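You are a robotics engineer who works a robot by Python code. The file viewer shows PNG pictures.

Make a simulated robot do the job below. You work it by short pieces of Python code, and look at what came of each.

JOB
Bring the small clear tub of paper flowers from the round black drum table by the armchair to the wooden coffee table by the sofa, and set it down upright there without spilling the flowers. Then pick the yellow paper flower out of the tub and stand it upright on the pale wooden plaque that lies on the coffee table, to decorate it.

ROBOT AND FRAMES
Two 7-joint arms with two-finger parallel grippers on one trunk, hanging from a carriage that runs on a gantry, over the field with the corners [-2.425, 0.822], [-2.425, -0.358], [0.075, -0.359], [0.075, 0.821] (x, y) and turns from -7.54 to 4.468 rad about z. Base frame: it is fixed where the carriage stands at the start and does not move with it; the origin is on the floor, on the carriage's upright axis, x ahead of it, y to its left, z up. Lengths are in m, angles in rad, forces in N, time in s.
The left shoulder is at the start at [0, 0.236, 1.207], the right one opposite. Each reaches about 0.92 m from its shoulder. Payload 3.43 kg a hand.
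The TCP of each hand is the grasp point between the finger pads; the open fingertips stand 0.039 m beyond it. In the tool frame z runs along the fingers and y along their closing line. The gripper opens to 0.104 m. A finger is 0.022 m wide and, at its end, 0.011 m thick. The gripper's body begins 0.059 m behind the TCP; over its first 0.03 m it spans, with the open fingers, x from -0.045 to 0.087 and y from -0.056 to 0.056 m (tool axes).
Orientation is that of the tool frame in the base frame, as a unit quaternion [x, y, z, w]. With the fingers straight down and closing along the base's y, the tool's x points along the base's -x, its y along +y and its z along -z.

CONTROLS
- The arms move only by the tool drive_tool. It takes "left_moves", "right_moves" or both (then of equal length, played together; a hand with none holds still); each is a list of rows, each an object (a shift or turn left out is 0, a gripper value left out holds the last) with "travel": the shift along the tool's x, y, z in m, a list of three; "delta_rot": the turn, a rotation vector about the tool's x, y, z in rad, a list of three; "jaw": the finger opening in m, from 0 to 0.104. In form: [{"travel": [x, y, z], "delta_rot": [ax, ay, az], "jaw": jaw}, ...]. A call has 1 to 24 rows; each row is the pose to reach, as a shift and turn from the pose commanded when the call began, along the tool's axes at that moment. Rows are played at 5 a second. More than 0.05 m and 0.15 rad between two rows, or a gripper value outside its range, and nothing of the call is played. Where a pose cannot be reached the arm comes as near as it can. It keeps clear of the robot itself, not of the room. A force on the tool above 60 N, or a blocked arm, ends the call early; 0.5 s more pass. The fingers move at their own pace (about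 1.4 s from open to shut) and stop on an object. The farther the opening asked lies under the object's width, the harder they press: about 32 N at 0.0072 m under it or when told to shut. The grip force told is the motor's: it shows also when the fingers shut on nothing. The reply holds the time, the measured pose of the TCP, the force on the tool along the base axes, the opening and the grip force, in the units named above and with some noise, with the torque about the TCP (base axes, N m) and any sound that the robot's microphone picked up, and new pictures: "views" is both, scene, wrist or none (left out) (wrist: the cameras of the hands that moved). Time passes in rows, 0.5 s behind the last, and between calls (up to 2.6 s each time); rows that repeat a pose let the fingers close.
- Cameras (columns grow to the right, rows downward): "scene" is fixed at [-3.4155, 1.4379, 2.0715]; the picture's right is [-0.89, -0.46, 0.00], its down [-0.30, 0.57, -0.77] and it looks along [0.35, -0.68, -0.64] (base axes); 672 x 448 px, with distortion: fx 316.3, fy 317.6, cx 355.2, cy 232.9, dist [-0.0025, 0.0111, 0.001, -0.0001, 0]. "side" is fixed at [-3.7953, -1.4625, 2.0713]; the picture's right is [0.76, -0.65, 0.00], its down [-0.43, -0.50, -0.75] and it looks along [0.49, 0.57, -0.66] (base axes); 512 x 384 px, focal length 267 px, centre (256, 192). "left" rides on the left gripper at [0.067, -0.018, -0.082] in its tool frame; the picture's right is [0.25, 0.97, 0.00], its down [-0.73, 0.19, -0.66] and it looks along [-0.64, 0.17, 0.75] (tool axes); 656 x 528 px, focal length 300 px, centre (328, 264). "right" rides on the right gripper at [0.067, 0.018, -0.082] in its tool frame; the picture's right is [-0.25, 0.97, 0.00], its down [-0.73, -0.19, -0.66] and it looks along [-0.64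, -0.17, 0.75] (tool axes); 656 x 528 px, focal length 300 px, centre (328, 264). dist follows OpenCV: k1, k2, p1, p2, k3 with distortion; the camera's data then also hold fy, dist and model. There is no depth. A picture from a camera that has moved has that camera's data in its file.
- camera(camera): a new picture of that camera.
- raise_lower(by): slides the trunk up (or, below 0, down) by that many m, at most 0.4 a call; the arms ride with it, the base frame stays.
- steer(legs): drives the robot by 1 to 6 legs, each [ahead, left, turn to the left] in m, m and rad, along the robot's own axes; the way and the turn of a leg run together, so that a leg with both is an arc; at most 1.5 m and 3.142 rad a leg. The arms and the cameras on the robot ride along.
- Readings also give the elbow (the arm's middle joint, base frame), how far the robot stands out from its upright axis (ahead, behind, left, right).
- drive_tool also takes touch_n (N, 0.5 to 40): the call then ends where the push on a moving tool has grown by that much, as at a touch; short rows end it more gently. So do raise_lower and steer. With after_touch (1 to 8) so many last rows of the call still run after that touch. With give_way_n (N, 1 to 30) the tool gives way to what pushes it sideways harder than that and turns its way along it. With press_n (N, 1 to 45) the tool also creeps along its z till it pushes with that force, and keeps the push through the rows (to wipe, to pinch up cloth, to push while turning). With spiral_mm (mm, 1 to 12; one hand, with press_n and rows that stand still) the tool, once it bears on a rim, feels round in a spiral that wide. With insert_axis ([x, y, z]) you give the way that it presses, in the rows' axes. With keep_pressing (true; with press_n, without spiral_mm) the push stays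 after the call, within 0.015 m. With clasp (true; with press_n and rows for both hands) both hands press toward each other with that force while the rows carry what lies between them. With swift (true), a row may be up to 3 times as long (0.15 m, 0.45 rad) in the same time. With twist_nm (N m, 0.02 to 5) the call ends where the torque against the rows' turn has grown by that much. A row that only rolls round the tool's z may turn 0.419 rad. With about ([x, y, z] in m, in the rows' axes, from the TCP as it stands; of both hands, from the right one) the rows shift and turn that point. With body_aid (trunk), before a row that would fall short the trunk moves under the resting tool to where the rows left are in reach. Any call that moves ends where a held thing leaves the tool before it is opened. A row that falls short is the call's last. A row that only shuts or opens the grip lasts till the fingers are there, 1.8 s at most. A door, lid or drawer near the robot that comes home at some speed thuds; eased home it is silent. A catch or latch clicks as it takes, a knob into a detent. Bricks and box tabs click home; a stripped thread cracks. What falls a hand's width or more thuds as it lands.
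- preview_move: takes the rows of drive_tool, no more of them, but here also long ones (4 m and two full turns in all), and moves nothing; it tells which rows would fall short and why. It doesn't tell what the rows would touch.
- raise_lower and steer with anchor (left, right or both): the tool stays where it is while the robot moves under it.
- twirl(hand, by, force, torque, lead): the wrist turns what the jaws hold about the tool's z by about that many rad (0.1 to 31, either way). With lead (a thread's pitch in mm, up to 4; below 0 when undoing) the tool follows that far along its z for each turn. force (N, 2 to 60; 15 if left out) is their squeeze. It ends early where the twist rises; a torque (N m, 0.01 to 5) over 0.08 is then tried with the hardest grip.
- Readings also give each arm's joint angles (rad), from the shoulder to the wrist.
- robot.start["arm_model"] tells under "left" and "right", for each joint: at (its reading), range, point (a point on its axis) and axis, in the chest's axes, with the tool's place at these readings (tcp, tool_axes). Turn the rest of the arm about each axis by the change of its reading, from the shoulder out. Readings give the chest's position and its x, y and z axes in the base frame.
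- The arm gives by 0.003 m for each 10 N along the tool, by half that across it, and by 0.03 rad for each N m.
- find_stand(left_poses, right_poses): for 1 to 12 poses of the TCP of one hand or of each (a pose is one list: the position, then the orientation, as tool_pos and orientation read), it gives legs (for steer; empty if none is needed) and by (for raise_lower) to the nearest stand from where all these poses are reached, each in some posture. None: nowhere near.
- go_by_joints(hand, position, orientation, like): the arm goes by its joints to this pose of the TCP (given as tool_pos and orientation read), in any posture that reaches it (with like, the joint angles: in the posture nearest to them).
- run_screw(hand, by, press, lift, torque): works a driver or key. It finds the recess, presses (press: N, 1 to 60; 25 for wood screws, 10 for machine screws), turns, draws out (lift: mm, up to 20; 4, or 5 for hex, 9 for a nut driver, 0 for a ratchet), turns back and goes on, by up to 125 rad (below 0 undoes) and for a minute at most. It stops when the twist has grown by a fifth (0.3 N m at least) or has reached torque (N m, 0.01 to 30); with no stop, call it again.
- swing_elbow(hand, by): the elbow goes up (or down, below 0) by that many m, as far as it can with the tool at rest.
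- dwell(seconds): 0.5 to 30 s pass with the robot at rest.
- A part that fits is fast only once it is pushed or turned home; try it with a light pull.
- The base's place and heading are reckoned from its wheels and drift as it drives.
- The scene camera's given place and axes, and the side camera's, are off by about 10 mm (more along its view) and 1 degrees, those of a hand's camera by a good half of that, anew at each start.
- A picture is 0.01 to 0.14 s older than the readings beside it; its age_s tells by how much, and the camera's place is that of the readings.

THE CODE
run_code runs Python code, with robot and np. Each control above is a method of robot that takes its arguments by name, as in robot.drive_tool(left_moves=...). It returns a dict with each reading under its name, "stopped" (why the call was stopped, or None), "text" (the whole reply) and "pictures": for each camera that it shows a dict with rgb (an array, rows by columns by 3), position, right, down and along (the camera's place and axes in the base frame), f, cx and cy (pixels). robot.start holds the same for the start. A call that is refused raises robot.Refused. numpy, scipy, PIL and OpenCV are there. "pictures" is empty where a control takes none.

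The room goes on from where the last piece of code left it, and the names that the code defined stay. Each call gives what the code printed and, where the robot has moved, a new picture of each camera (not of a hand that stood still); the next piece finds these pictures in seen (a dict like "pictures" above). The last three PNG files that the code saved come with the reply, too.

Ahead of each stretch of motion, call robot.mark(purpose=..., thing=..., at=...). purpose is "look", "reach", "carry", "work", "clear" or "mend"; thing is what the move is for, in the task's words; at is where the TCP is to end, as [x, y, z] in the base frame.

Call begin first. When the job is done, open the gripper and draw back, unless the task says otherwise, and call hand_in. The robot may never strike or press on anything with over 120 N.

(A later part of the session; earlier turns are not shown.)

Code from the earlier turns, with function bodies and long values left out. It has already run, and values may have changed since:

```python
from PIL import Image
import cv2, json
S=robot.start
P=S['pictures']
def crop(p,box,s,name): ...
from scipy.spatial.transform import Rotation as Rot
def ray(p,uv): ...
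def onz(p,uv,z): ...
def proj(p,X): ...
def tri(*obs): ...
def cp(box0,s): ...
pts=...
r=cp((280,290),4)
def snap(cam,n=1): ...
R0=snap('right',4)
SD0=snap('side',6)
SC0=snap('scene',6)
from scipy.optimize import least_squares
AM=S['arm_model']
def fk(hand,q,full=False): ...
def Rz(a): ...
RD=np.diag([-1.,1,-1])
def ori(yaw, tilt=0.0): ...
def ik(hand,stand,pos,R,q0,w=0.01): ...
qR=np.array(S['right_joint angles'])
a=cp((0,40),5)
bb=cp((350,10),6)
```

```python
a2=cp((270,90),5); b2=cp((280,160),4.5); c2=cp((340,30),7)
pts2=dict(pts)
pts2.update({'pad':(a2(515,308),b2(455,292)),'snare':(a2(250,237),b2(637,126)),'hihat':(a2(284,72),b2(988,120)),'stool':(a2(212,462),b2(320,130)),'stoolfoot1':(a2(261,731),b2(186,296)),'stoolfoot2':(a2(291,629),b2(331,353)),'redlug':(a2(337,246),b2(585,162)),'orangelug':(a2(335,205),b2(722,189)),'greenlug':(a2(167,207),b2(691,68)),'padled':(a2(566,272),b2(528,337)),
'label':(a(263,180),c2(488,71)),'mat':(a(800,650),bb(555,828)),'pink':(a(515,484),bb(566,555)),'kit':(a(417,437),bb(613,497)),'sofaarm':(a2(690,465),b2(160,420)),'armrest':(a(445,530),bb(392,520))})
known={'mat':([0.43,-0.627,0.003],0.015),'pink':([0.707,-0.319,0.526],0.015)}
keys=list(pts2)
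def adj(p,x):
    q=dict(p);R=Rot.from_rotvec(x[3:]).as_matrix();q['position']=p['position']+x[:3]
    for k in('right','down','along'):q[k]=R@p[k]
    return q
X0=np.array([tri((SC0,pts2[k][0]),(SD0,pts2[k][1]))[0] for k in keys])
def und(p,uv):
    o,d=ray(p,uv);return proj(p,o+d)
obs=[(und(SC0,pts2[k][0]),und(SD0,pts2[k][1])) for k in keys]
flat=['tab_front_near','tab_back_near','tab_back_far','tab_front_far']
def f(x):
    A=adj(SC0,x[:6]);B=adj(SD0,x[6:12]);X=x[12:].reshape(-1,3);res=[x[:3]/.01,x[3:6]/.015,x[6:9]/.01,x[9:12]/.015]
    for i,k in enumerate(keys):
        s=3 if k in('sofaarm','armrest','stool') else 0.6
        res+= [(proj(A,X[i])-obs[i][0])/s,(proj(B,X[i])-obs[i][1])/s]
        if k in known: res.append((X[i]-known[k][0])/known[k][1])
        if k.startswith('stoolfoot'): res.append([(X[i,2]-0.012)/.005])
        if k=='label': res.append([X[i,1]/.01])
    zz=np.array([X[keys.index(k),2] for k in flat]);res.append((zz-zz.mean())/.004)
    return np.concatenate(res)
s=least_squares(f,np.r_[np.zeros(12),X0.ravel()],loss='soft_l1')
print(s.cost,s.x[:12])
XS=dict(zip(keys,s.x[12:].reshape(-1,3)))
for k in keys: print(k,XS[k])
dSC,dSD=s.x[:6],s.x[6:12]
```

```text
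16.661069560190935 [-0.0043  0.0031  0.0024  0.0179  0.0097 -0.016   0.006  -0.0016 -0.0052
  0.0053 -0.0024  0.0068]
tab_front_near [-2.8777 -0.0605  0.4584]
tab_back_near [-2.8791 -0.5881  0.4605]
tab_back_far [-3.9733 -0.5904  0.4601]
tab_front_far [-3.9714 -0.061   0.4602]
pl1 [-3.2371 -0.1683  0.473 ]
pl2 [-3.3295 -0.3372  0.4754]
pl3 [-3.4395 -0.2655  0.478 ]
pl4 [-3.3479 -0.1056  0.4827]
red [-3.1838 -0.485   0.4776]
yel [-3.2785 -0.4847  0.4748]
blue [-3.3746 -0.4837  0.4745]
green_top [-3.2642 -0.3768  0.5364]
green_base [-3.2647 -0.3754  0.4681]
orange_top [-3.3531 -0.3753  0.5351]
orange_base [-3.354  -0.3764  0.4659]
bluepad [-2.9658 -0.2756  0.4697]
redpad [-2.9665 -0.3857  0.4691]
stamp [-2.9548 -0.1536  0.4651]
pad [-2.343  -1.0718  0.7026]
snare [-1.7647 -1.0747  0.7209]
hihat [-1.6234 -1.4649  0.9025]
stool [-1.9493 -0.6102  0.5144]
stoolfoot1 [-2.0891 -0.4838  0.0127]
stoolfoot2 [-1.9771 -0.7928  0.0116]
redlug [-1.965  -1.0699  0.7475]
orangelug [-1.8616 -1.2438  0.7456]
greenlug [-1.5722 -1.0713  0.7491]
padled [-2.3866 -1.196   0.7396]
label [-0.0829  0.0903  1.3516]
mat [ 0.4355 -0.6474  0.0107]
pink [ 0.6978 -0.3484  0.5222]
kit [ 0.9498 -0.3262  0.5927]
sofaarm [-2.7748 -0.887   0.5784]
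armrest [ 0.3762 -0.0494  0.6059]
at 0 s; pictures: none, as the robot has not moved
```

```python
for st in [(0.07,-0.28,1.0,1.207),(0.07,-0.28,1.0,1.05),(0.07,-0.28,1.0,1.0)]:
    for pos in ([0.80,-0.43,0.90],[0.85,-0.39,0.78],[0.85,-0.39,0.575],[0.7,-0.42,0.75]):
        q,e,er=ik('right',st,pos,ori(1.85),qR)
        print(st,pos,q.round(2),round(e,3),round(er,3))
print()
for st in [(-2.42,-0.28,-1.9,1.05),(-2.42,-0.28,-1.9,1.0),(-2.42,-0.28,-1.9,0.93),(-2.42,-0.25,-1.65,0.95)]:
    for pos in ([-3.11,-0.22,0.51],[-3.11,-0.22,0.65],[-3.33,-0.22,0.53],[-3.33,-0.22,0.62]):
        q,e,er=ik('right',st,pos,ori(1.57+np.pi),q)
        print(st,pos,q.round(2),round(e,3),round(er,3))
SCa=adj(SC0,dSC);SDa=adj(SD0,dSD)
for z in (0.75,0.9): print(onz(SCa,(0,250),z),onz(SCa,(330,447),z),onz(SDa,(327,68),z),onz(SDa,(57,153),z))
```

```text
(0.07, -0.28, 1.0, 1.207) [0.8, -0.43, 0.9] [ 1.04  0.14  0.81  1.07  1.17 -2.73 -0.72] 0.0 0.0
(0.07, -0.28, 1.0, 1.207) [0.85, -0.39, 0.78] [ 0.97  0.37  0.48  0.87  0.73 -2.13 -1.09] 0.0 0.0
(0.07, -0.28, 1.0, 1.207) [0.85, -0.39, 0.575] [ 0.97  0.94 -0.23  0.33  0.33 -1.21 -1.49] 0.007 0.014
(0.07, -0.28, 1.0, 1.207) [0.7, -0.42, 0.75] [ 1.03 -0.3   0.74  1.34  0.8  -2.23 -1.08] 0.0 0.0
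(0.07, -0.28, 1.0, 1.05) [0.8, -0.43, 0.9] [ 1.04  0.24  1.61  0.21  1.25 -2.81 -0.64] 0.004 0.003
(0.07, -0.28, 1.0, 1.05) [0.85, -0.39, 0.78] [ 0.97  0.41  0.71  0.9   1.17 -2.72 -0.65] 0.0 0.0
(0.07, -0.28, 1.0, 1.05) [0.85, -0.39, 0.575] [ 0.97  0.4   0.4   0.81  0.64 -1.96 -1.18] 0.0 0.0
(0.07, -0.28, 1.0, 1.05) [0.7, -0.42, 0.75] [ 1.03 -0.42  1.28  1.19  1.25 -2.81 -0.63] 0.0 0.0
(0.07, -0.28, 1.0, 1.0) [0.8, -0.43, 0.9] [ 1.04  0.39  1.61  0.08  1.25 -2.81 -0.64] 0.018 0.038
(0.07, -0.28, 1.0, 1.0) [0.85, -0.39, 0.78] [ 0.97  0.41  0.95  0.69  1.25 -2.81 -0.57] 0.0 0.0
(0.07, -0.28, 1.0, 1.0) [0.85, -0.39, 0.575] [ 0.97  0.37  0.48  0.87  0.74 -2.13 -1.08] 0.0 0.0
(0.07, -0.28, 1.0, 1.0) [0.7, -0.42, 0.75] [ 1.03 -0.52  1.61  0.97  1.25 -2.81 -0.63] 0.003 0.011

(-2.42, -0.28, -1.9, 1.05) [-3.11, -0.22, 0.51] [ 1.21 -0.24  0.94  0.78  0.56 -1.79 -0.98] 0.0 0.0
(-2.42, -0.28, -1.9, 1.05) [-3.11, -0.22, 0.65] [ 1.21 -0.38  1.29  0.85  0.77 -2.2  -0.76] 0.0 0.0
(-2.42, -0.28, -1.9, 1.05) [-3.33, -0.22, 0.53] [ 1.22  1.14 -0.23  0.33  0.39 -1.39 -1.15] 0.033 0.068
(-2.42, -0.28, -1.9, 1.05) [-3.33, -0.22, 0.62] [ 1.22  1.26 -0.23  0.33  0.48 -1.6  -1.07] 0.01 0.021
(-2.42, -0.28, -1.9, 1.0) [-3.11, -0.22, 0.51] [ 1.21  1.34 -0.4   0.08  0.44 -1.5  -1.1 ] 0.105 0.243
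(-2.42, -0.28, -1.9, 1.0) [-3.11, -0.22, 0.65] [ 1.21  1.57 -0.4   0.08  0.62 -1.92 -0.91] 0.139 0.33
(-2.42, -0.28, -1.9, 1.0) [-3.33, -0.22, 0.53] [ 1.22  1.21 -0.23  0.33  0.44 -1.51 -1.11] 0.019 0.041
(-2.42, -0.28, -1.9, 1.0) [-3.33, -0.22, 0.62] [ 1.22  1.33 -0.23  0.32  0.53 -1.72 -1.02] 0.0 0.001
(-2.42, -0.28, -1.9, 0.93) [-3.11, -0.22, 0.51] [ 1.21  1.45 -0.4   0.08  0.52 -1.71 -1.01] 0.124 0.295
(-2.42, -0.28, -1.9, 0.93) [-3.11, -0.22, 0.65] [ 1.21  1.69 -0.4   0.08  0.74 -2.14 -0.8 ] 0.149 0.349
(-2.42, -0.28, -1.9, 0.93) [-3.33, -0.22, 0.53] [ 1.22  1.31 -0.23  0.33  0.51 -1.67 -1.04] 0.004 0.009
(-2.42, -0.28, -1.9, 0.93) [-3.33, -0.22, 0.62] [ 1.22  1.11  0.06  0.51  0.7  -2.07 -0.85] 0.0 0.0
(-2.42, -0.25, -1.65, 0.95) [-3.11, -0.22, 0.51] [ 1.52  0.01  0.29  1.58  0.91 -2.41 -0.68] 0.0 0.0
(-2.42, -0.25, -1.65, 0.95) [-3.11, -0.22, 0.65] [ 1.52 -0.3   1.2   1.14  1.25 -2.81 -0.34] 0.0 0.0
(-2.42, -0.25, -1.65, 0.95) [-3.33, -0.22, 0.53] [ 1.51  1.19 -0.13  0.35  0.51 -1.69 -1.07] 0.0 0.0
(-2.42, -0.25, -1.65, 0.95) [-3.33, -0.22, 0.62] [ 1.51  0.97  0.19  0.52  0.7  -2.08 -0.88] 0.0 0.0
[-0.9288  1.1619  0.75  ] [-3.1809  1.1646  0.75  ] [0.0464 1.2864 0.75  ] [-3.8328  1.277   0.75  ]
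[-1.211   1.1935  0.9   ] [-3.2079  1.1959  0.9   ] [-0.3907  0.9729  0.9   ] [-3.8278  0.9646  0.9   ]
at 0 s; pictures: none, as the robot has not moved
```

```python
def Vm(th):
    if abs(th)<1e-6: return np.eye(2)
    return np.array([[np.sin(th),-(1-np.cos(th))],[1-np.cos(th),np.sin(th)]])/th
def leg(frm,to):
    th=to[2]-frm[2]; d=Rz(-frm[2])[:2,:2]@(np.array(to[:2])-np.array(frm[:2]))
    return [*map(float,np.linalg.solve(Vm(th),d)),float(th)]
last=S
def show(r):
    global last; last=r
    print(r['text'])
L=leg(S['robot x, y, heading'],[0.065,-0.28,1.0]);print(L)
robot.mark(purpose='reach',thing='small clear tub of paper flowers',at=[0.85,-0.39,0.575])
show(robot.steer(legs=[L]))
```

```text
[-0.08402132764720359, -0.2866367120426632, 0.997]
time_s: 3.2
left_tool_pos: [0.2558, -0.02, 0.8557]
left_orientation: [-0.475, 0.88, 0.001, 0.0]
left_contact_force: [-0.3, -0.4, -0.2]
left_moment: [0.04, -0.06, 0.01]
left_opening: 0.104
left_grip_force: 0.1
left_joint angles: [-0.653, -0.557, 1.276, 1.215, 0.991, -2.508, 1.644]
left_elbow: [-0.0903, -0.1398, 0.9723]
right_tool_pos: [0.4551, -0.1947, 0.7521]
right_orientation: [-0.475, 0.88, 0.0, 0.0]
right_contact_force: [-0.4, 0.1, 0.4]
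right_moment: [0.01, 0.01, -0.03]
right_opening: 0.1042
right_grip_force: 0.1
right_joint angles: [0.141, -0.922, 0.972, 1.665, 0.731, -2.124, 0.59]
right_elbow: [0.2055, -0.4757, 0.9484]
trunk travel left (down, up): [-0.3, 0.34]
robot x, y, heading: [0.0655, -0.2869, 0.99]
stands out: [0.384, 0.207, 0.374, 0.344]
chest position: [0.0628, -0.2854, 1.2065]
chest axes: [[0.5491, 0.8358, -0.0001], [-0.8358, 0.5491, -0.0001], [-0.0001, 0.0002, 1.0]]
at 3 s; pictures: scene, right, left, side
```

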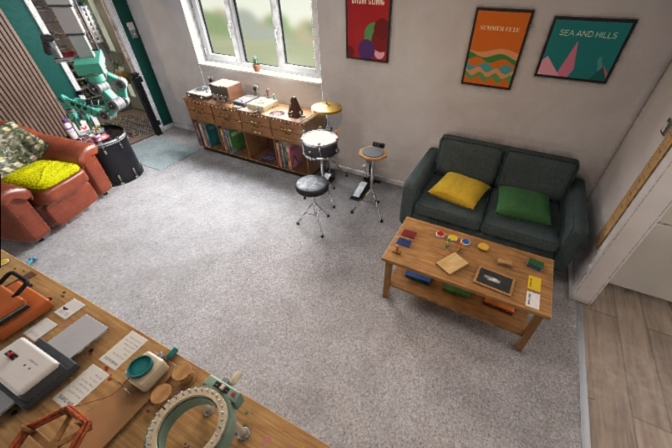

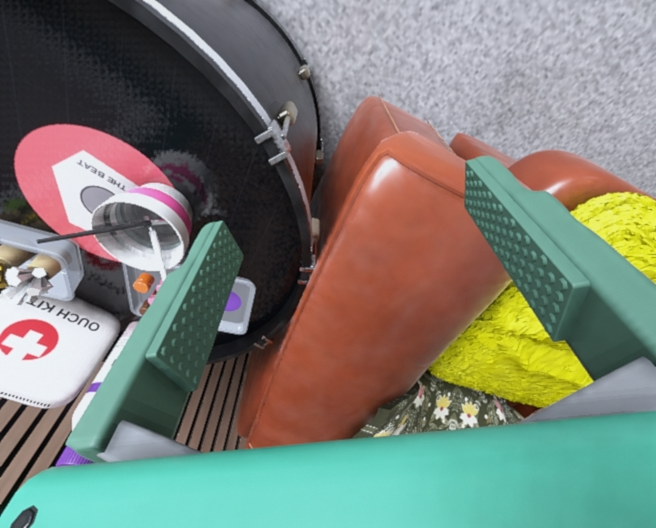

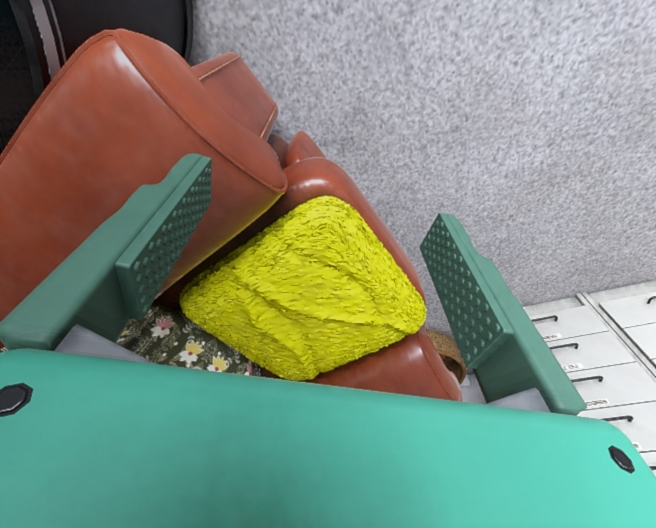

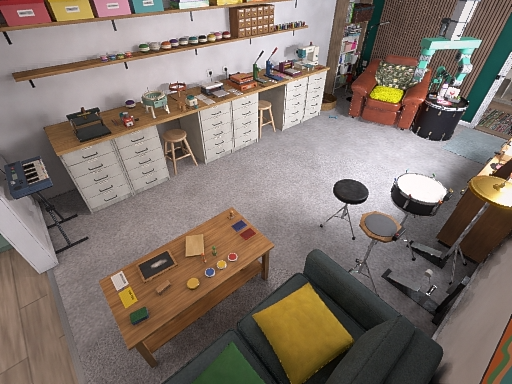

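```python
R1=snap('right',4)
crop(R1,(0,180,200,470),4,'a.png')
```

```text
at 3 s; pictures: a.png
```

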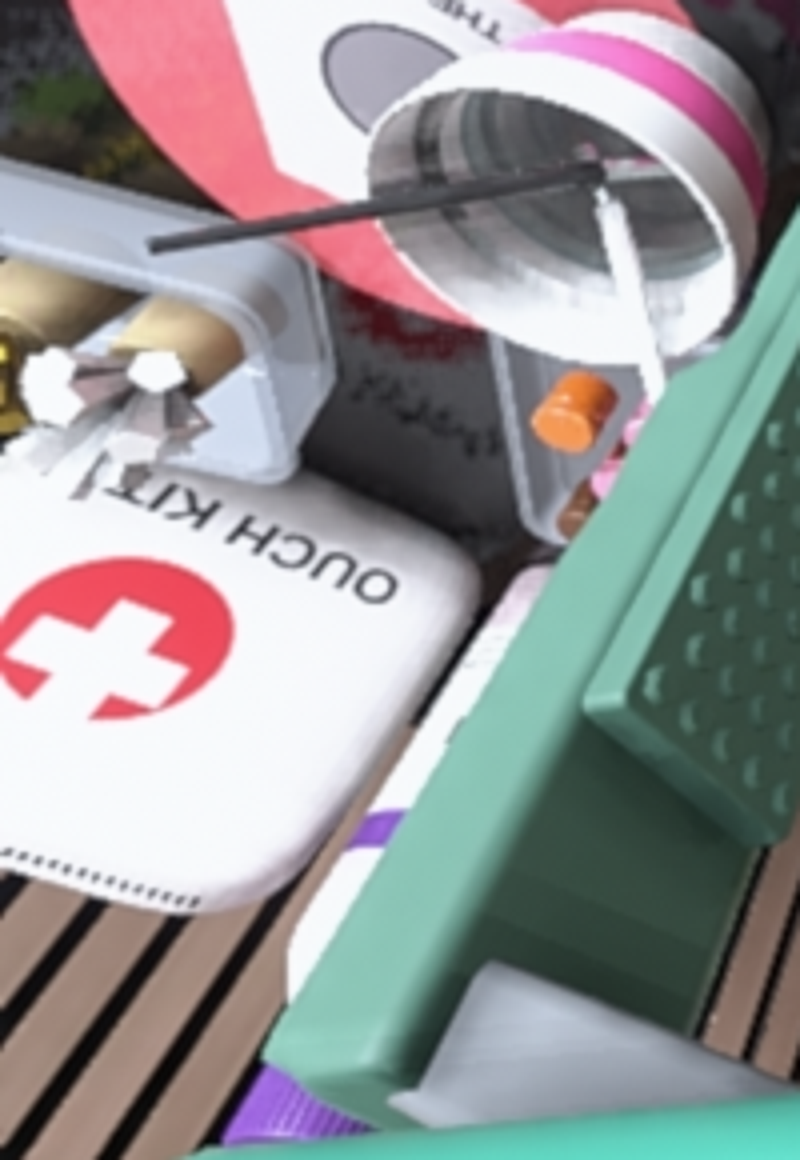

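```python
r0=cp((300,340),8); r1=cp((0,180),4)
for k,(u,v) in {'stick tip':(r0(500,490),r1(150,245)),'O':(r0(893,592),r1(378,585)),'K':(r0(665,608),r1(195,510)),'white petal':(r0(540,520),r1(157,370)),'rim far corner':(r0(708,540),r1(288,475)),'rim near corner':(r0(570,400),r1(255,322)),'grey disc':(r0(505,100),r1(390,80)),'hex corner':(r0(465,235),r1(277,170)),'orange bead':(r0(930,320),r1(560,428))}.items():
    print(k,*tri((R0,u),(R1,v)))
def onx(p,uv,x):
    o,d=ray(p,uv); return o+d*(x-o[0])/d[0]
print('kit top',onx(R1,r1(200,905),0.91),onx(R1,r1(0,860),0.915), 'bottle top',onx(R1,r1(260,1120),0.89))
```

```text
stick tip [ 0.6953 -0.3261  0.6197] [0.0012, 0.0012]
O [ 0.8712 -0.2549  0.5766] [0.0007, 0.0007]
K [ 0.8778 -0.3123  0.5716] [0.0012, 0.0012]
white petal [ 0.8015 -0.3321  0.5792] [0.0017, 0.0017]
rim far corner [ 0.836  -0.2948  0.5732] [0.0025, 0.0025]
rim near corner [ 0.7975 -0.3221  0.5535] [0.0009, 0.0009]
grey disc [ 0.7023 -0.3203  0.5303] [0.0009, 0.0009]
hex corner [ 0.7626 -0.3395  0.5265] [0.0008, 0.0008]
orange bead [ 0.7825 -0.2352  0.5525] [0.0001, 0.0001]
kit top [ 0.91   -0.2435  0.6701] [ 0.915  -0.2932  0.6701] bottle top [ 0.89   -0.2001  0.7236]
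at 3 s; pictures: none, as the robot has not moved
```

```python
from scipy.spatial.transform import Slerp
from scipy.interpolate import CubicSpline
def pose(r=None,hand='right'):
    r=r or last
    return np.array(r[hand+'_tool_pos']),Rot.from_quat(r[hand+'_orientation']).as_matrix()
def ease(t): return t*t*(3-2*t)
def rows_to(way,R1_=None,n=None,jaw=None,jaw0=None,hand='right',start=None,easef=ease):
    p0,R0_=start or pose(hand=hand)
    W=np.vstack([p0]+[np.array(w,float) for w in way])
    d=np.r_[0,np.cumsum(np.maximum(np.linalg.norm(np.diff(W,axis=0),axis=1),1e-6))]
    cs=CubicSpline(d/d[-1],W,bc_type='natural')
    rv=np.zeros(3) if R1_ is None else Rot.from_matrix(R0_.T@R1_).as_rotvec()
    n=n or int(max(3,np.ceil(1.55*max(d[-1]/0.046,np.linalg.norm(rv)/0.14))))
    rows=[]
    for i in range(1,n+1):
        s=easef(i/n)
        row={'travel':(R0_.T@(cs(s)-p0)).tolist(),'delta_rot':(rv*s).tolist()}
        if jaw is not None: row['jaw']=float(jaw if jaw0 is None else jaw0+(jaw-jaw0)*s)
        rows.append(row)
    return rows
rows=rows_to([[0.855,-0.45,0.82]],ori(1.85))
print(len(rows)); pv=robot.preview_move(right_moves=rows); print(pv['text'])
```

```text
17
every row is in reach
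at 3 s; pictures: scene, side
```

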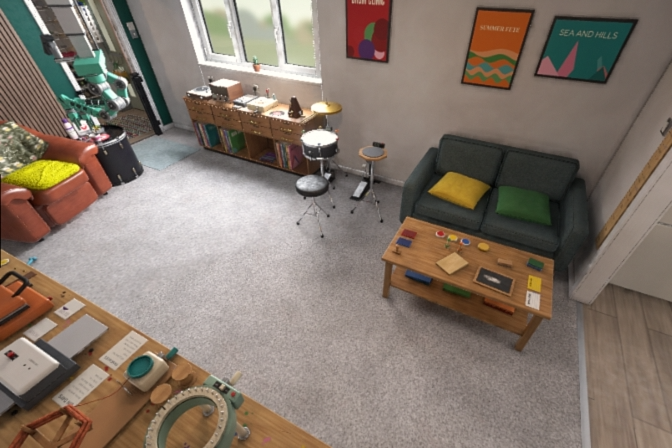

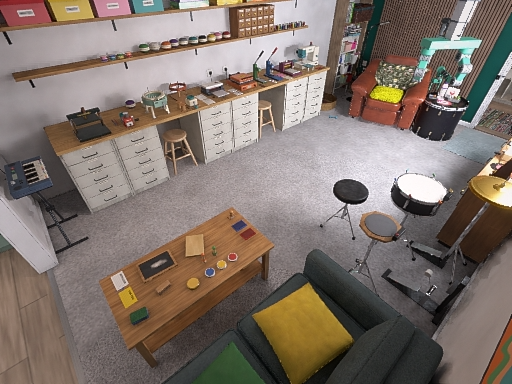

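```python
robot.mark(purpose='reach',thing='small clear tub of paper flowers',at=[0.855,-0.39,0.575])
show(robot.drive_tool(right_moves=rows))
R2=snap('right',4)
crop(R2,(200,80,480,330),4,'a.png')
```

```text
time_s: 6.9
left_tool_pos: [0.256, -0.02, 0.8556]
left_orientation: [-0.475, 0.88, 0.001, 0.0]
left_contact_force: [0.5, -0.3, -0.1]
left_moment: [0.02, 0.0, 0.02]
left_opening: 0.104
left_grip_force: 0.1
left_joint angles: [-0.653, -0.56, 1.29, 1.21, 1.002, -2.522, 1.655]
left_elbow: [-0.0875, -0.1383, 0.9702]
right_tool_pos: [0.8543, -0.451, 0.8196]
right_orientation: [0.797, -0.603, -0.002, 0.001]
right_contact_force: [-0.1, 0.2, 0.0]
right_moment: [0.0, 0.0, 0.0]
right_opening: 0.1042
right_grip_force: 0.0
right_joint angles: [1.047, 0.4, 0.613, 0.75, 0.784, -2.208, -1.122]
right_elbow: [0.4773, -0.4293, 0.9994]
right joints allow a turn about the tool's z of: [4.189, -1.92]
trunk travel left (down, up): [-0.3, 0.34]
robot x, y, heading: [0.0657, -0.2871, 0.99]
stands out: [0.384, 0.158, 0.374, 0.814]
chest position: [0.0629, -0.286, 1.202]
chest axes: [[0.5488, 0.8359, 0.0], [-0.8359, 0.5488, -0.0002], [-0.0002, 0.0001, 1.0]]
at 7 s; pictures: scene, right, side, a.png
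```

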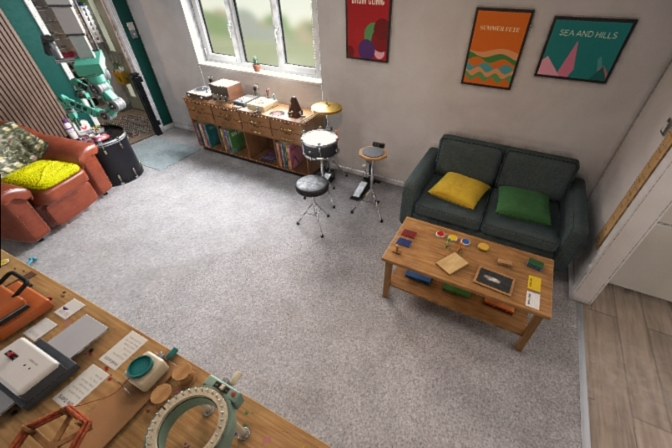

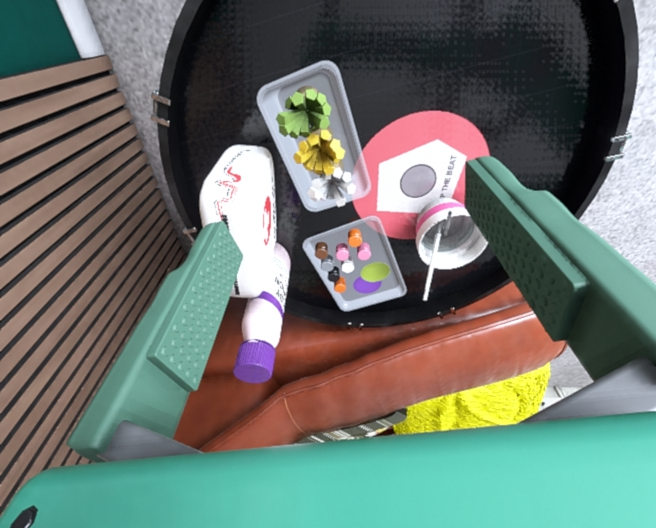

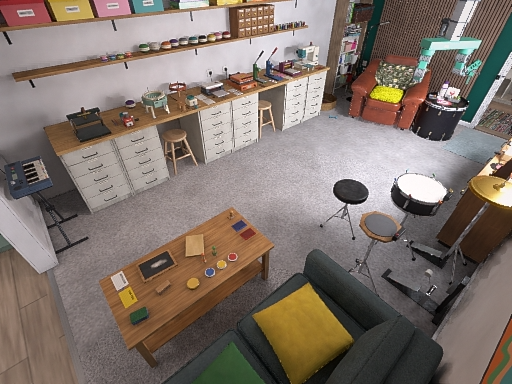

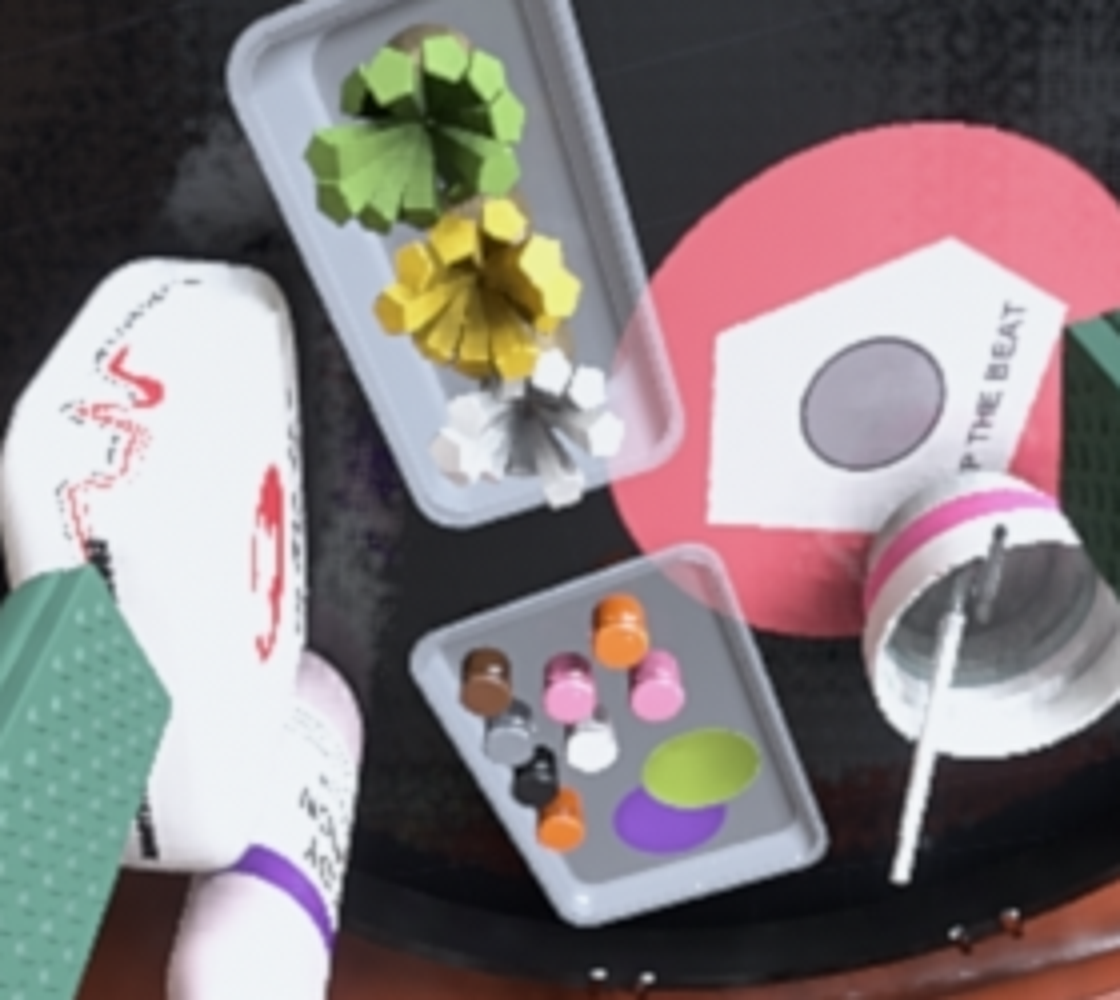

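```python
crop(R2,(230,45,400,225),6,'a.png')
r2=cp((200,80),4)
for k,ob in {'grey disc':((R0,r0(505,100)),(R1,r1(390,80)),(R2,r2(872,403))),'white petal':((R0,r0(540,520)),(R1,r1(157,370)),(R2,r2(603,432))),'rim far corner':((R0,r0(708,540)),(R1,r1(288,475)),(R2,r2(440,522))),'O':((R0,r0(893,592)),(R1,r1(378,585)),(R2,r2(299,630))),'orange bead':((R0,r0(930,320)),(R1,r1(560,428)),(R2,r2(619,645))),'stick':((R0,r0(500,490)),(R1,r1(150,245)),(R2,r2(999,530))),'rim -y near':((R0,r0(92,560)),(R2,(333,62)))}.items():
    print(k,*tri(*ob))
for z in (0.555,0.565,0.575):
    print(z,[onz(R2,u,z) for u in [(257,92),(332,59),(372,192),(308,214)]])
print('kit',[onz(R2,r2(*u),z) for u,z in [((150,258),0.53),((270,270),0.53),((295,330),0.56),((130,265),0.60),((10,430),0.66),((200,282),0.55)]])
```

```text
grey disc [ 0.7259 -0.3277  0.5095] [0.0065, 0.0021, 0.0058]
white petal [ 0.826  -0.3401  0.5637] [0.0058, 0.004, 0.0079]
rim far corner [ 0.8769 -0.3011  0.5503] [0.0059, 0.0045, 0.0061]
O [ 0.9283 -0.2569  0.5484] [0.0054, 0.0033, 0.0034]
orange bead [ 0.8099 -0.237   0.5333] [0.0056, 0.0024, 0.0065]
stick [ 0.7138 -0.3335  0.6066] [0.0058, 0.0034, 0.0075]
rim -y near [ 0.8513 -0.4687  0.5532] [0.0074, 0.0074]
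0.555 [array([ 0.9258, -0.4488,  0.555 ]), array([ 0.8498, -0.4783,  0.555 ]), array([ 0.7949, -0.3384,  0.555 ]), array([ 0.8772, -0.3046,  0.555 ])]
0.565 [array([ 0.9238, -0.4508,  0.565 ]), array([ 0.85  , -0.4795,  0.565 ]), array([ 0.7967, -0.3436,  0.565 ]), array([ 0.8766, -0.3108,  0.565 ])]
0.575 [array([ 0.9218, -0.4528,  0.575 ]), array([ 0.8502, -0.4807,  0.575 ]), array([ 0.7984, -0.3488,  0.575 ]), array([ 0.876, -0.317,  0.575])]
kit [array([ 0.9629, -0.3869,  0.53  ]), array([ 0.9267, -0.3839,  0.53  ]), array([ 0.9157, -0.3775,  0.56  ]), array([ 0.9481, -0.41  ,  0.6   ]), array([ 0.963 , -0.3954,  0.66  ]), array([ 0.9438, -0.3873,  0.55  ])]
at 7 s; pictures: a.png
```

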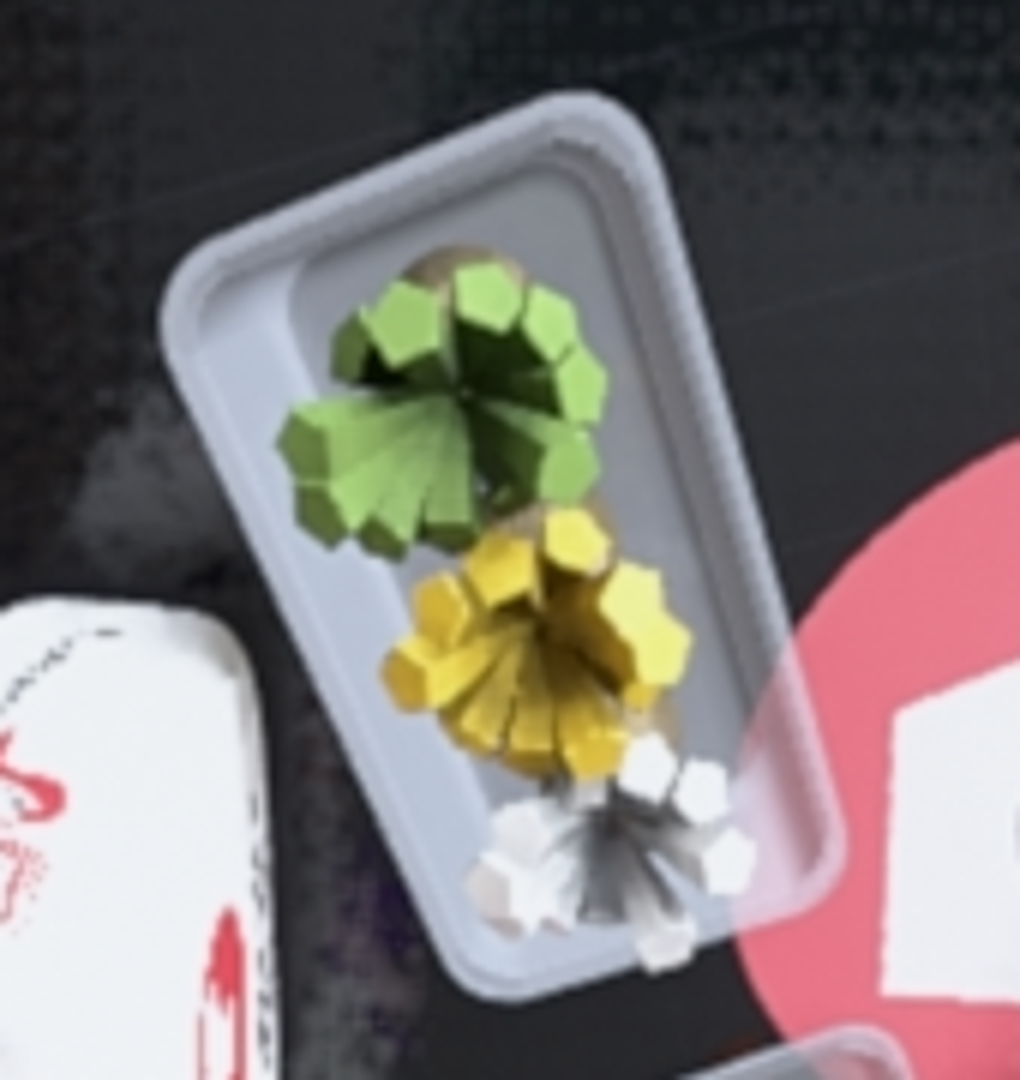

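```python
show(robot.raise_lower(by=-0.12))
R3=snap('right',4)
crop(R3,(200,70,480,330),4,'a.png')
```

```text
time_s: 8.9
left_tool_pos: [0.2583, -0.0194, 0.7365]
left_orientation: [-0.475, 0.88, 0.001, 0.0]
left_contact_force: [-0.6, 0.0, 0.0]
left_moment: [0.03, 0.0, -0.02]
left_opening: 0.104
left_grip_force: 0.0
left_joint angles: [-0.653, -0.557, 1.283, 1.215, 1.002, -2.524, 1.655]
left_elbow: [-0.0877, -0.1401, 0.8512]
right_tool_pos: [0.8541, -0.4502, 0.7011]
right_orientation: [0.797, -0.604, -0.001, 0.0]
right_contact_force: [0.6, -0.1, 0.4]
right_moment: [0.02, 0.0, 0.01]
right_opening: 0.1042
right_grip_force: 0.1
right_joint angles: [1.047, 0.398, 0.602, 0.768, 0.784, -2.21, -1.121]
right_elbow: [0.4781, -0.4275, 0.8764]
trunk travel left (down, up): [-0.176, 0.464]
robot x, y, heading: [0.0657, -0.2871, 0.99]
stands out: [0.385, 0.158, 0.374, 0.813]
chest position: [0.0624, -0.2859, 1.0837]
chest axes: [[0.5488, 0.8359, 0.0001], [-0.8359, 0.5488, -0.0001], [-0.0001, 0.0, 1.0]]
at 9 s; pictures: scene, right, left, side, a.png
```

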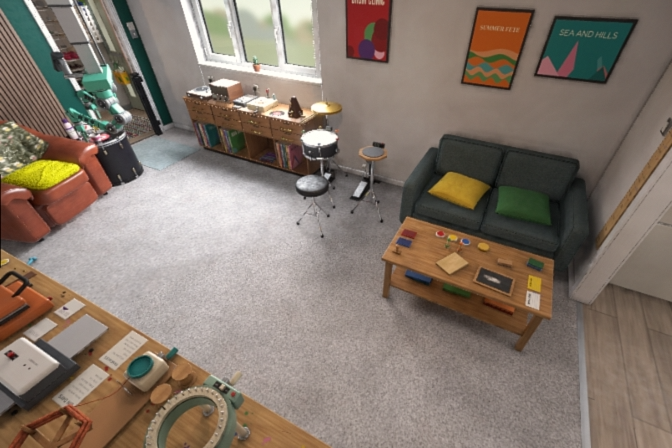

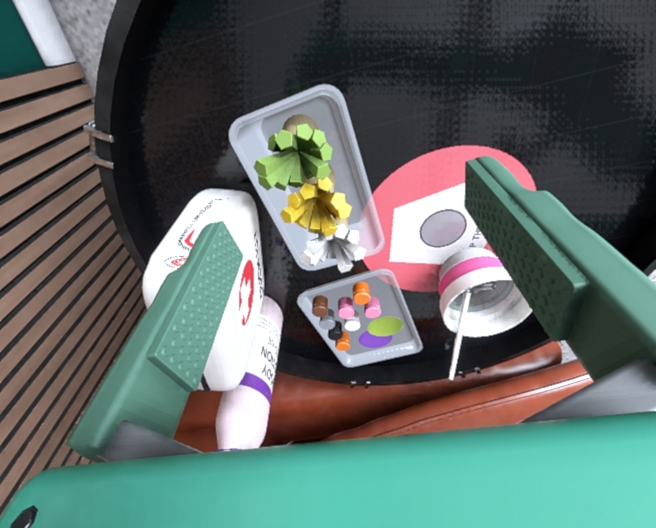

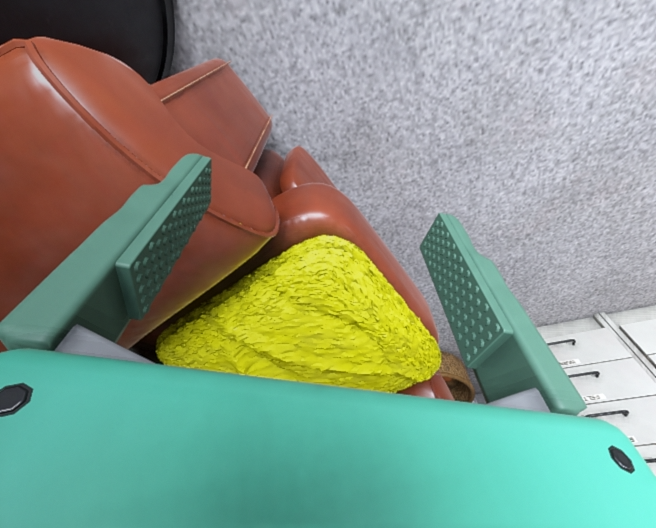

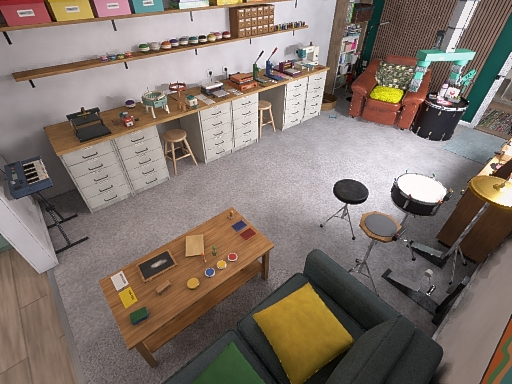

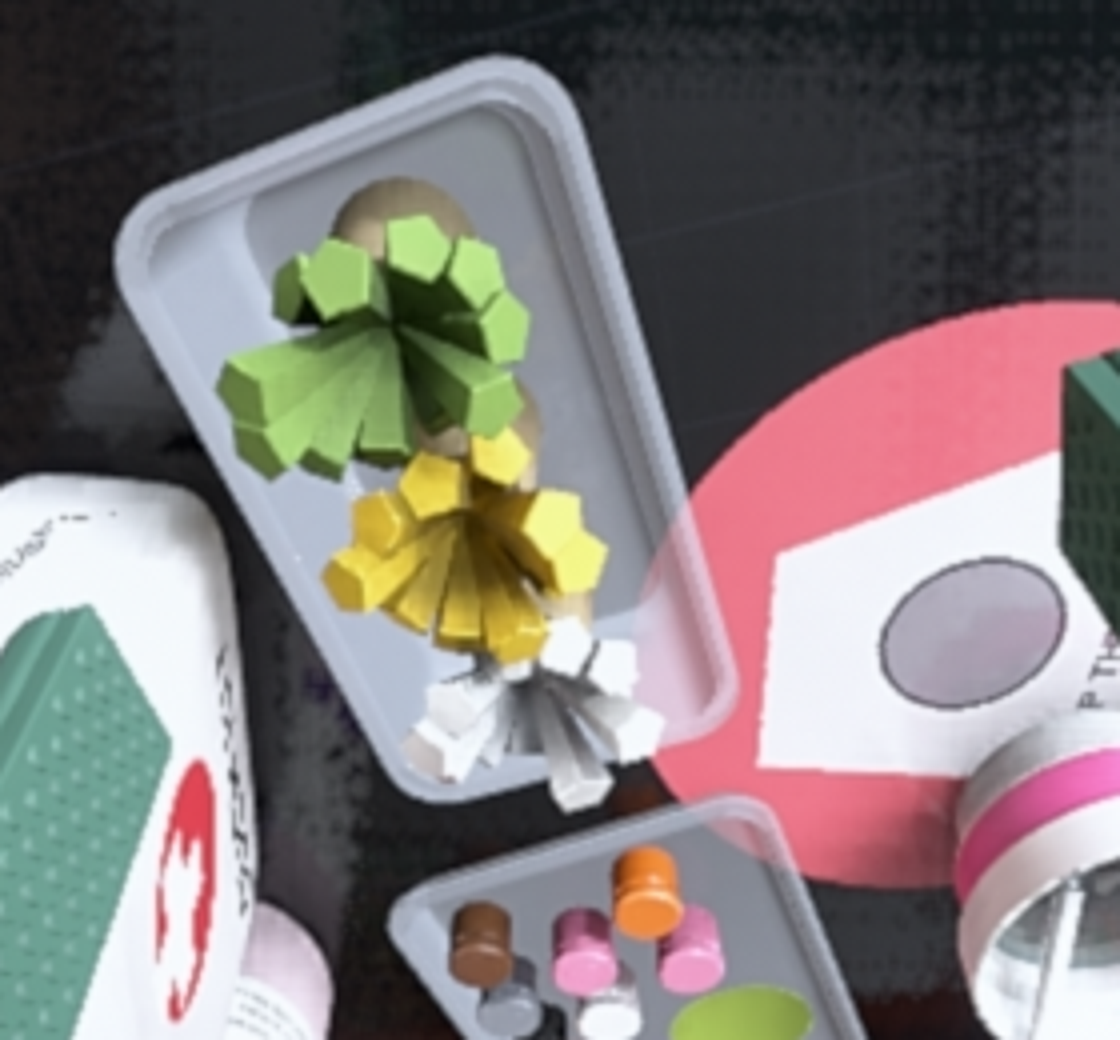

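```python
p3,Rt3=pose()
camR=lambda p:np.array([p['right'],p['down'],p['along']]).T
Ctool=Rt3.T@(R3['position']-p3); CRtool=Rt3.T@camR(R3); print(Ctool,CRtool)
for sx in(1,-1):
    for sy in(1,-1):
        print(sx,sy,proj(R3,p3+Rt3@np.array([.011*sx,.0521*sy,.039])))
crop(R3,(190,205,270,285),10,'a.png');crop(R3,(445,140,525,220),10,'b.png')
```

```text
[ 0.0655  0.0167 -0.0819] [[-0.2524 -0.7301 -0.635 ]
 [ 0.9676 -0.1905 -0.1657]
 [ 0.0001 -0.6564  0.7545]]
1 1 [448.3273 148.1252]
1 -1 [212.4945 206.1424]
-1 1 [448.2313 196.235 ]
-1 -1 [234.1998 243.3986]
at 9 s; pictures: a.png, b.png
```

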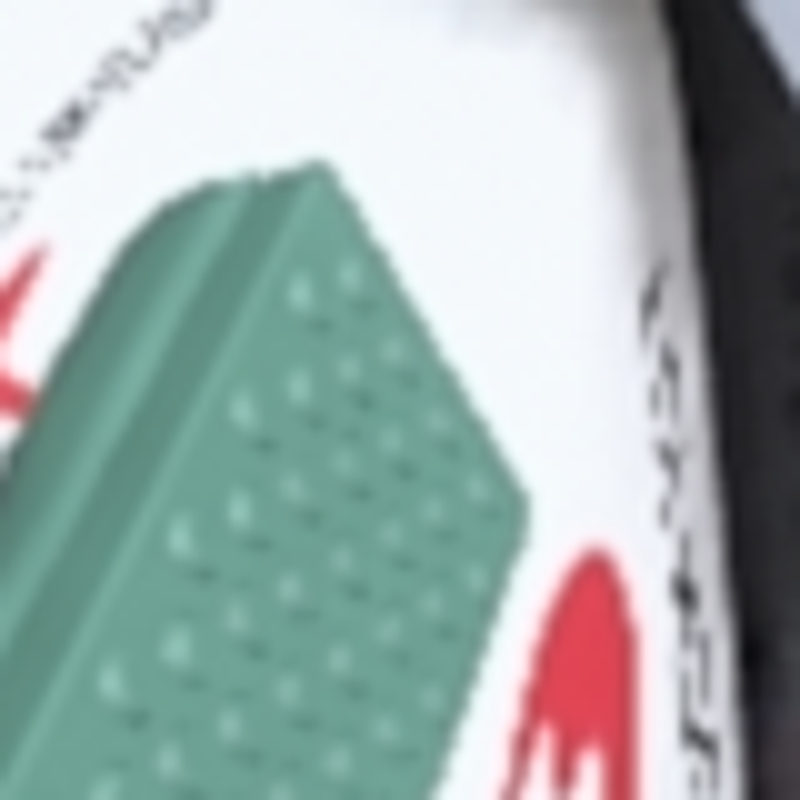

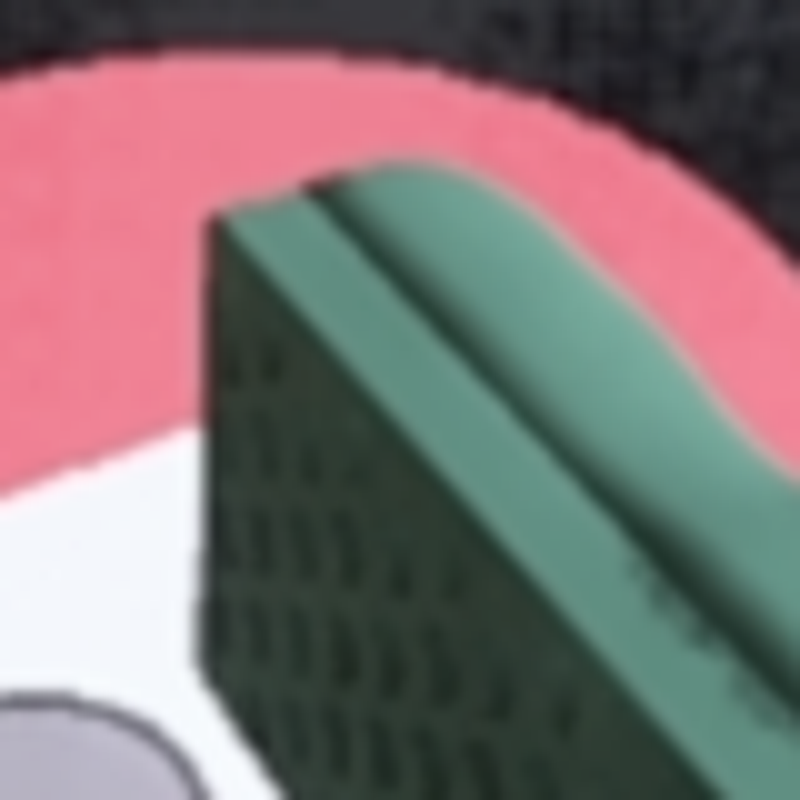

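```python
r3=cp((200,70),4); r2b=cp((230,45),6)
corr={'grey':{0:r0(505,100),1:r1(390,80),2:r2(872,403),3:r3(973,632)},
'hexA':{0:r0(465,235),1:r1(277,170),2:r2(716,333),3:r3(778,552)},
'hexB':{0:r0(270,105),2:r2(952,237)},
'hexC':{2:r2(708,521),3:r3(757,766)},
'wpetal':{0:r0(540,520),1:r1(157,370),2:r2(603,432),3:r3(637,735)},
'obead':{0:r0(930,322),1:r1(560,428),2:r2(620,645),3:r3(648,912)},
'brown':{2:r2(488,692),3:r3(481,960)},
'pink2':{2:r2(657,697),3:r3(692,968)},
'greendisc':{0:r(706,253),2:r2(701,767),3:(384.5,326)},
'obead2':{0:r(762,353),2:r2(561,828),3:(342.5,345.5)},
'straw':{0:r(677,425),2:r2(900,882),3:(451,378)},
'g1':{2:r2b(489,296),3:r3(417,247)},'g2':{2:r2b(404,321),3:r3(335,277)},'g3':{2:r2b(568,468),3:r3(492,408)},'gc':{2:r2b(462,392),3:r3(393,322)},
'y1':{2:r2b(577,540),3:r3(500,455)},'y2':{2:r2b(500,566),3:r3(432,484)},'yc':{2:r2b(538,620),3:r3(468,512)},'y3':{2:r2b(403,676),3:r3(345,580)},'y4':{2:r2b(590,755),3:r3(517,640)},
'w2':{2:r2b(665,945),3:r3(582,788)},
'O':{0:r0(893,592),1:r1(378,585)},'stick':{0:r0(500,490),1:r1(150,245),2:r2(999,530)},
}
views=[R0,R1,R2,R3]
# automatic extra matches on far background between R2 and R3, R0 and R1
sift=cv2.SIFT_create()
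def sm(A,B,tol):
    ka,da=sift.detectAndCompute(cv2.cvtColor(A['rgb'],cv2.COLOR_RGB2GRAY),None);kb,db=sift.detectAndCompute(cv2.cvtColor(B['rgb'],cv2.COLOR_RGB2GRAY),None)
    out=[]
    for m,n in cv2.BFMatcher().knnMatch(da,db,k=2):
        if m.distance<0.7*n.distance:
            u,v=ka[m.queryIdx].pt,kb[m.trainIdx].pt
            if np.hypot(u[0]-v[0],u[1]-v[1])<3: continue
            X,e=tri((A,u),(B,v))
            if max(e)<tol and -0.1<X[2]<0.75: out.append((u,v,X))
    return out
for (i,j) in[(0,1),(2,3),(1,2),(0,2)]:
    mm=sm(views[i],views[j],0.012);print(i,j,len(mm))
    for n,(u,v,X) in enumerate(mm[:40]): corr[f's{i}{j}_{n}']={i:u,j:v}
tips={(1,1):(465.3,160.7),(1,-1):(221.8,220.3),(-1,1):(464.3,206),(-1,-1):(242.5,255.3)}
Cn=np.array([0.067,0.018,-0.082])
def fix(p,m,extra=None):
    # m: shift and turn of the camera in its own axes
    q=dict(p);C=camR(p);q['position']=p['position']+C@m[:3];C2=C@Rot.from_rotvec(m[3:6]).as_matrix()
    q['right'],q['down'],q['along']=C2.T
    return q if extra is None else adj(q,extra)
ck=list(corr);X0=np.array([tri(*[(views[i],u) for i,u in corr[k].items()])[0] for k in ck])
camT={'position':Cn,'right':CRtool[:,0],'down':CRtool[:,1],'along':CRtool[:,2],'f':R3['f'],'cx':328,'cy':264}
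def f(x):
    m=x[:6];E=x[6:30].reshape(4,6);X=x[32:].reshape(-1,3)
    V=[fix(v,m,E[i]) for i,v in enumerate(views)]
    sg=np.tile([.001]*3+[.002]*3,(4,1));sg[0]=[.005,.005,.001,.002,.002,.01]
    res=[m[:3]/.005,m[3:]/.01,(E/sg).ravel(),[x[30]/.002,x[31]/.001]]
    T=fix(camT,m)
    for (sx,sy),u in tips.items(): res.append((proj(T,[.011*sx,(.0521+x[31])*sy,.039+x[30]])-u)/1.0)
    for n,k in enumerate(ck):
        for i,u in corr[k].items(): res.append((proj(V[i],X[n])-u)/0.7)
    return np.concatenate(res)
s=least_squares(f,np.r_[np.zeros(32),X0.ravel()],loss='soft_l1')
MNT=s.x[:6];print(s.cost,MNT,s.x[6:30].reshape(4,6),s.x[30:32]); print(s.fun[32:40])
XH=dict(zip(ck,s.x[32:].reshape(-1,3)))
for k in ck:
    if k[0]!='s' or k in('straw','stick'): print(k,XH[k])
V=[fix(v,MNT,s.x[6:30].reshape(4,6)[i]) for i,v in enumerate(views)]
```

```text
0 1 36
2 3 87
1 2 3
0 2 0
126.91882945974129 [-0.0057 -0.0041  0.0001 -0.0008 -0.006   0.0064] [[-0.0047  0.0027 -0.0004  0.0003  0.0014 -0.0048]
 [ 0.0001 -0.0002  0.0003 -0.0001 -0.0027  0.0001]
 [-0.0002  0.0004  0.0001 -0.0001 -0.0009  0.0005]
 [ 0.0003 -0.0003 -0.      0.0002  0.0051 -0.0007]] [-0.0003  0.0018]
[ 0.1289 -0.4866 -0.0432 -0.3701 -0.308   0.8587  0.2571  0.1668]
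grey [ 0.7315 -0.3346  0.5042]
hexA [ 0.7892 -0.3568  0.5016]
hexB [ 0.717  -0.3899  0.5019]
hexC [ 0.7846 -0.2862  0.5055]
wpetal [ 0.8303 -0.3471  0.56  ]
obead [ 0.8164 -0.2447  0.5278]
brown [ 0.8679 -0.2162  0.5222]
pink2 [ 0.7995 -0.2179  0.5269]
greendisc [ 0.773  -0.1599  0.5061]
obead2 [ 0.8355 -0.1407  0.527 ]
straw [ 0.7187 -0.2019  0.6103]
g1 [ 0.877  -0.4516  0.5575]
g2 [ 0.8905 -0.4501  0.5689]
g3 [ 0.8636 -0.4289  0.5734]
gc [ 0.883  -0.4334  0.5446]
y1 [ 0.8621 -0.4117  0.557 ]
y2 [ 0.8755 -0.4099  0.5659]
yc [ 0.8692 -0.3931  0.5462]
y3 [ 0.8934 -0.3921  0.5724]
y4 [ 0.8587 -0.3765  0.5705]
w2 [ 0.8432 -0.3373  0.5733]
O [ 0.9223 -0.2666  0.5489]
stick [ 0.7189 -0.3408  0.6013]
at 9 s; pictures: none, as the robot has not moved
```

```python
edges=[(3,'e-',r3(170,185)),(3,'e-',r3(460,62)),(3,'f',r3(125,297)),(3,'f',r3(383,765)),(3,'n',r3(579,120)),(3,'n',r3(735,665)),(3,'e+',r3(480,799)),(3,'e+',r3(690,740)),
(2,'e-',r2b(230,229)),(2,'e-',r2b(540,97)),(2,'f',r2b(170,372)),(2,'f',r2b(443,960)),(2,'n',r2b(657,160)),(2,'n',r2b(842,830)),(2,'e+',r2b(540,996)),(2,'e+',r2b(790,918))]
def ftub(x):
    cx,cy,yaw,Lh,Wh,z=x;u=np.array([-np.sin(yaw),np.cos(yaw)]);w=np.array([np.cos(yaw),np.sin(yaw)]);res=[]
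    for i,e,uv in edges:
        d=onz(V[i],uv,z)[:2]-[cx,cy]
        res.append({'e-':-d@u-Lh,'e+':d@u-Lh,'f':d@w-Wh,'n':-d@w-Wh}[e])
    return np.array(res)*1000
st=least_squares(ftub,[0.86,-0.39,0.3,0.08,0.042,0.55]);print(st.x,st.fun.round(1))
def draw(p,polys,box,s,name):
    im=np.array(Image.fromarray(p['rgb']).crop(box).resize((int((box[2]-box[0])*s),int((box[3]-box[1])*s)),Image.BICUBIC))
    for pl,col in polys:
        uv=np.array([(proj(p,X)+0.5-box[:2])*s for X in pl]).astype(np.int32)
        cv2.polylines(im,[uv],True,col,1,cv2.LINE_AA)
    Image.fromarray(im).save(name)
def rect(cx,cy,yaw,Lh,Wh,z):
    u=np.array([-np.sin(yaw),np.cos(yaw),0]);w=np.array([np.cos(yaw),np.sin(yaw),0]);c=np.array([cx,cy,z])
    return [c+a*Lh*u+b*Wh*w for a,b in[(1,1),(1,-1),(-1,-1),(-1,1)]]
kit=lambda z:[[0.92,-0.40,z],[0.98,-0.40,z],[0.98,-0.24,z],[0.92,-0.24,z]]
pol=[(rect(*st.x),(255,0,0)),(kit(0.502),(0,255,255)),(kit(0.65),(0,0,255))]
draw(V[0],pol,(290,350,440,450),7,'a.png');draw(V[1],pol,(0,200,160,430),4.5,'b.png');draw(V[3],pol,(110,70,400,410),3,'c.png')
```

```text
[ 0.8697 -0.3928  0.3492  0.0797  0.046   0.545 ] [-0.3  0.3 -0.7  0.2  0.1  0.2  0.5 -0.3 -0.   0.   0.5  0.   0.  -0.3
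 -0.1 -0.2]
at 9 s; pictures: a.png, b.png, c.png
```

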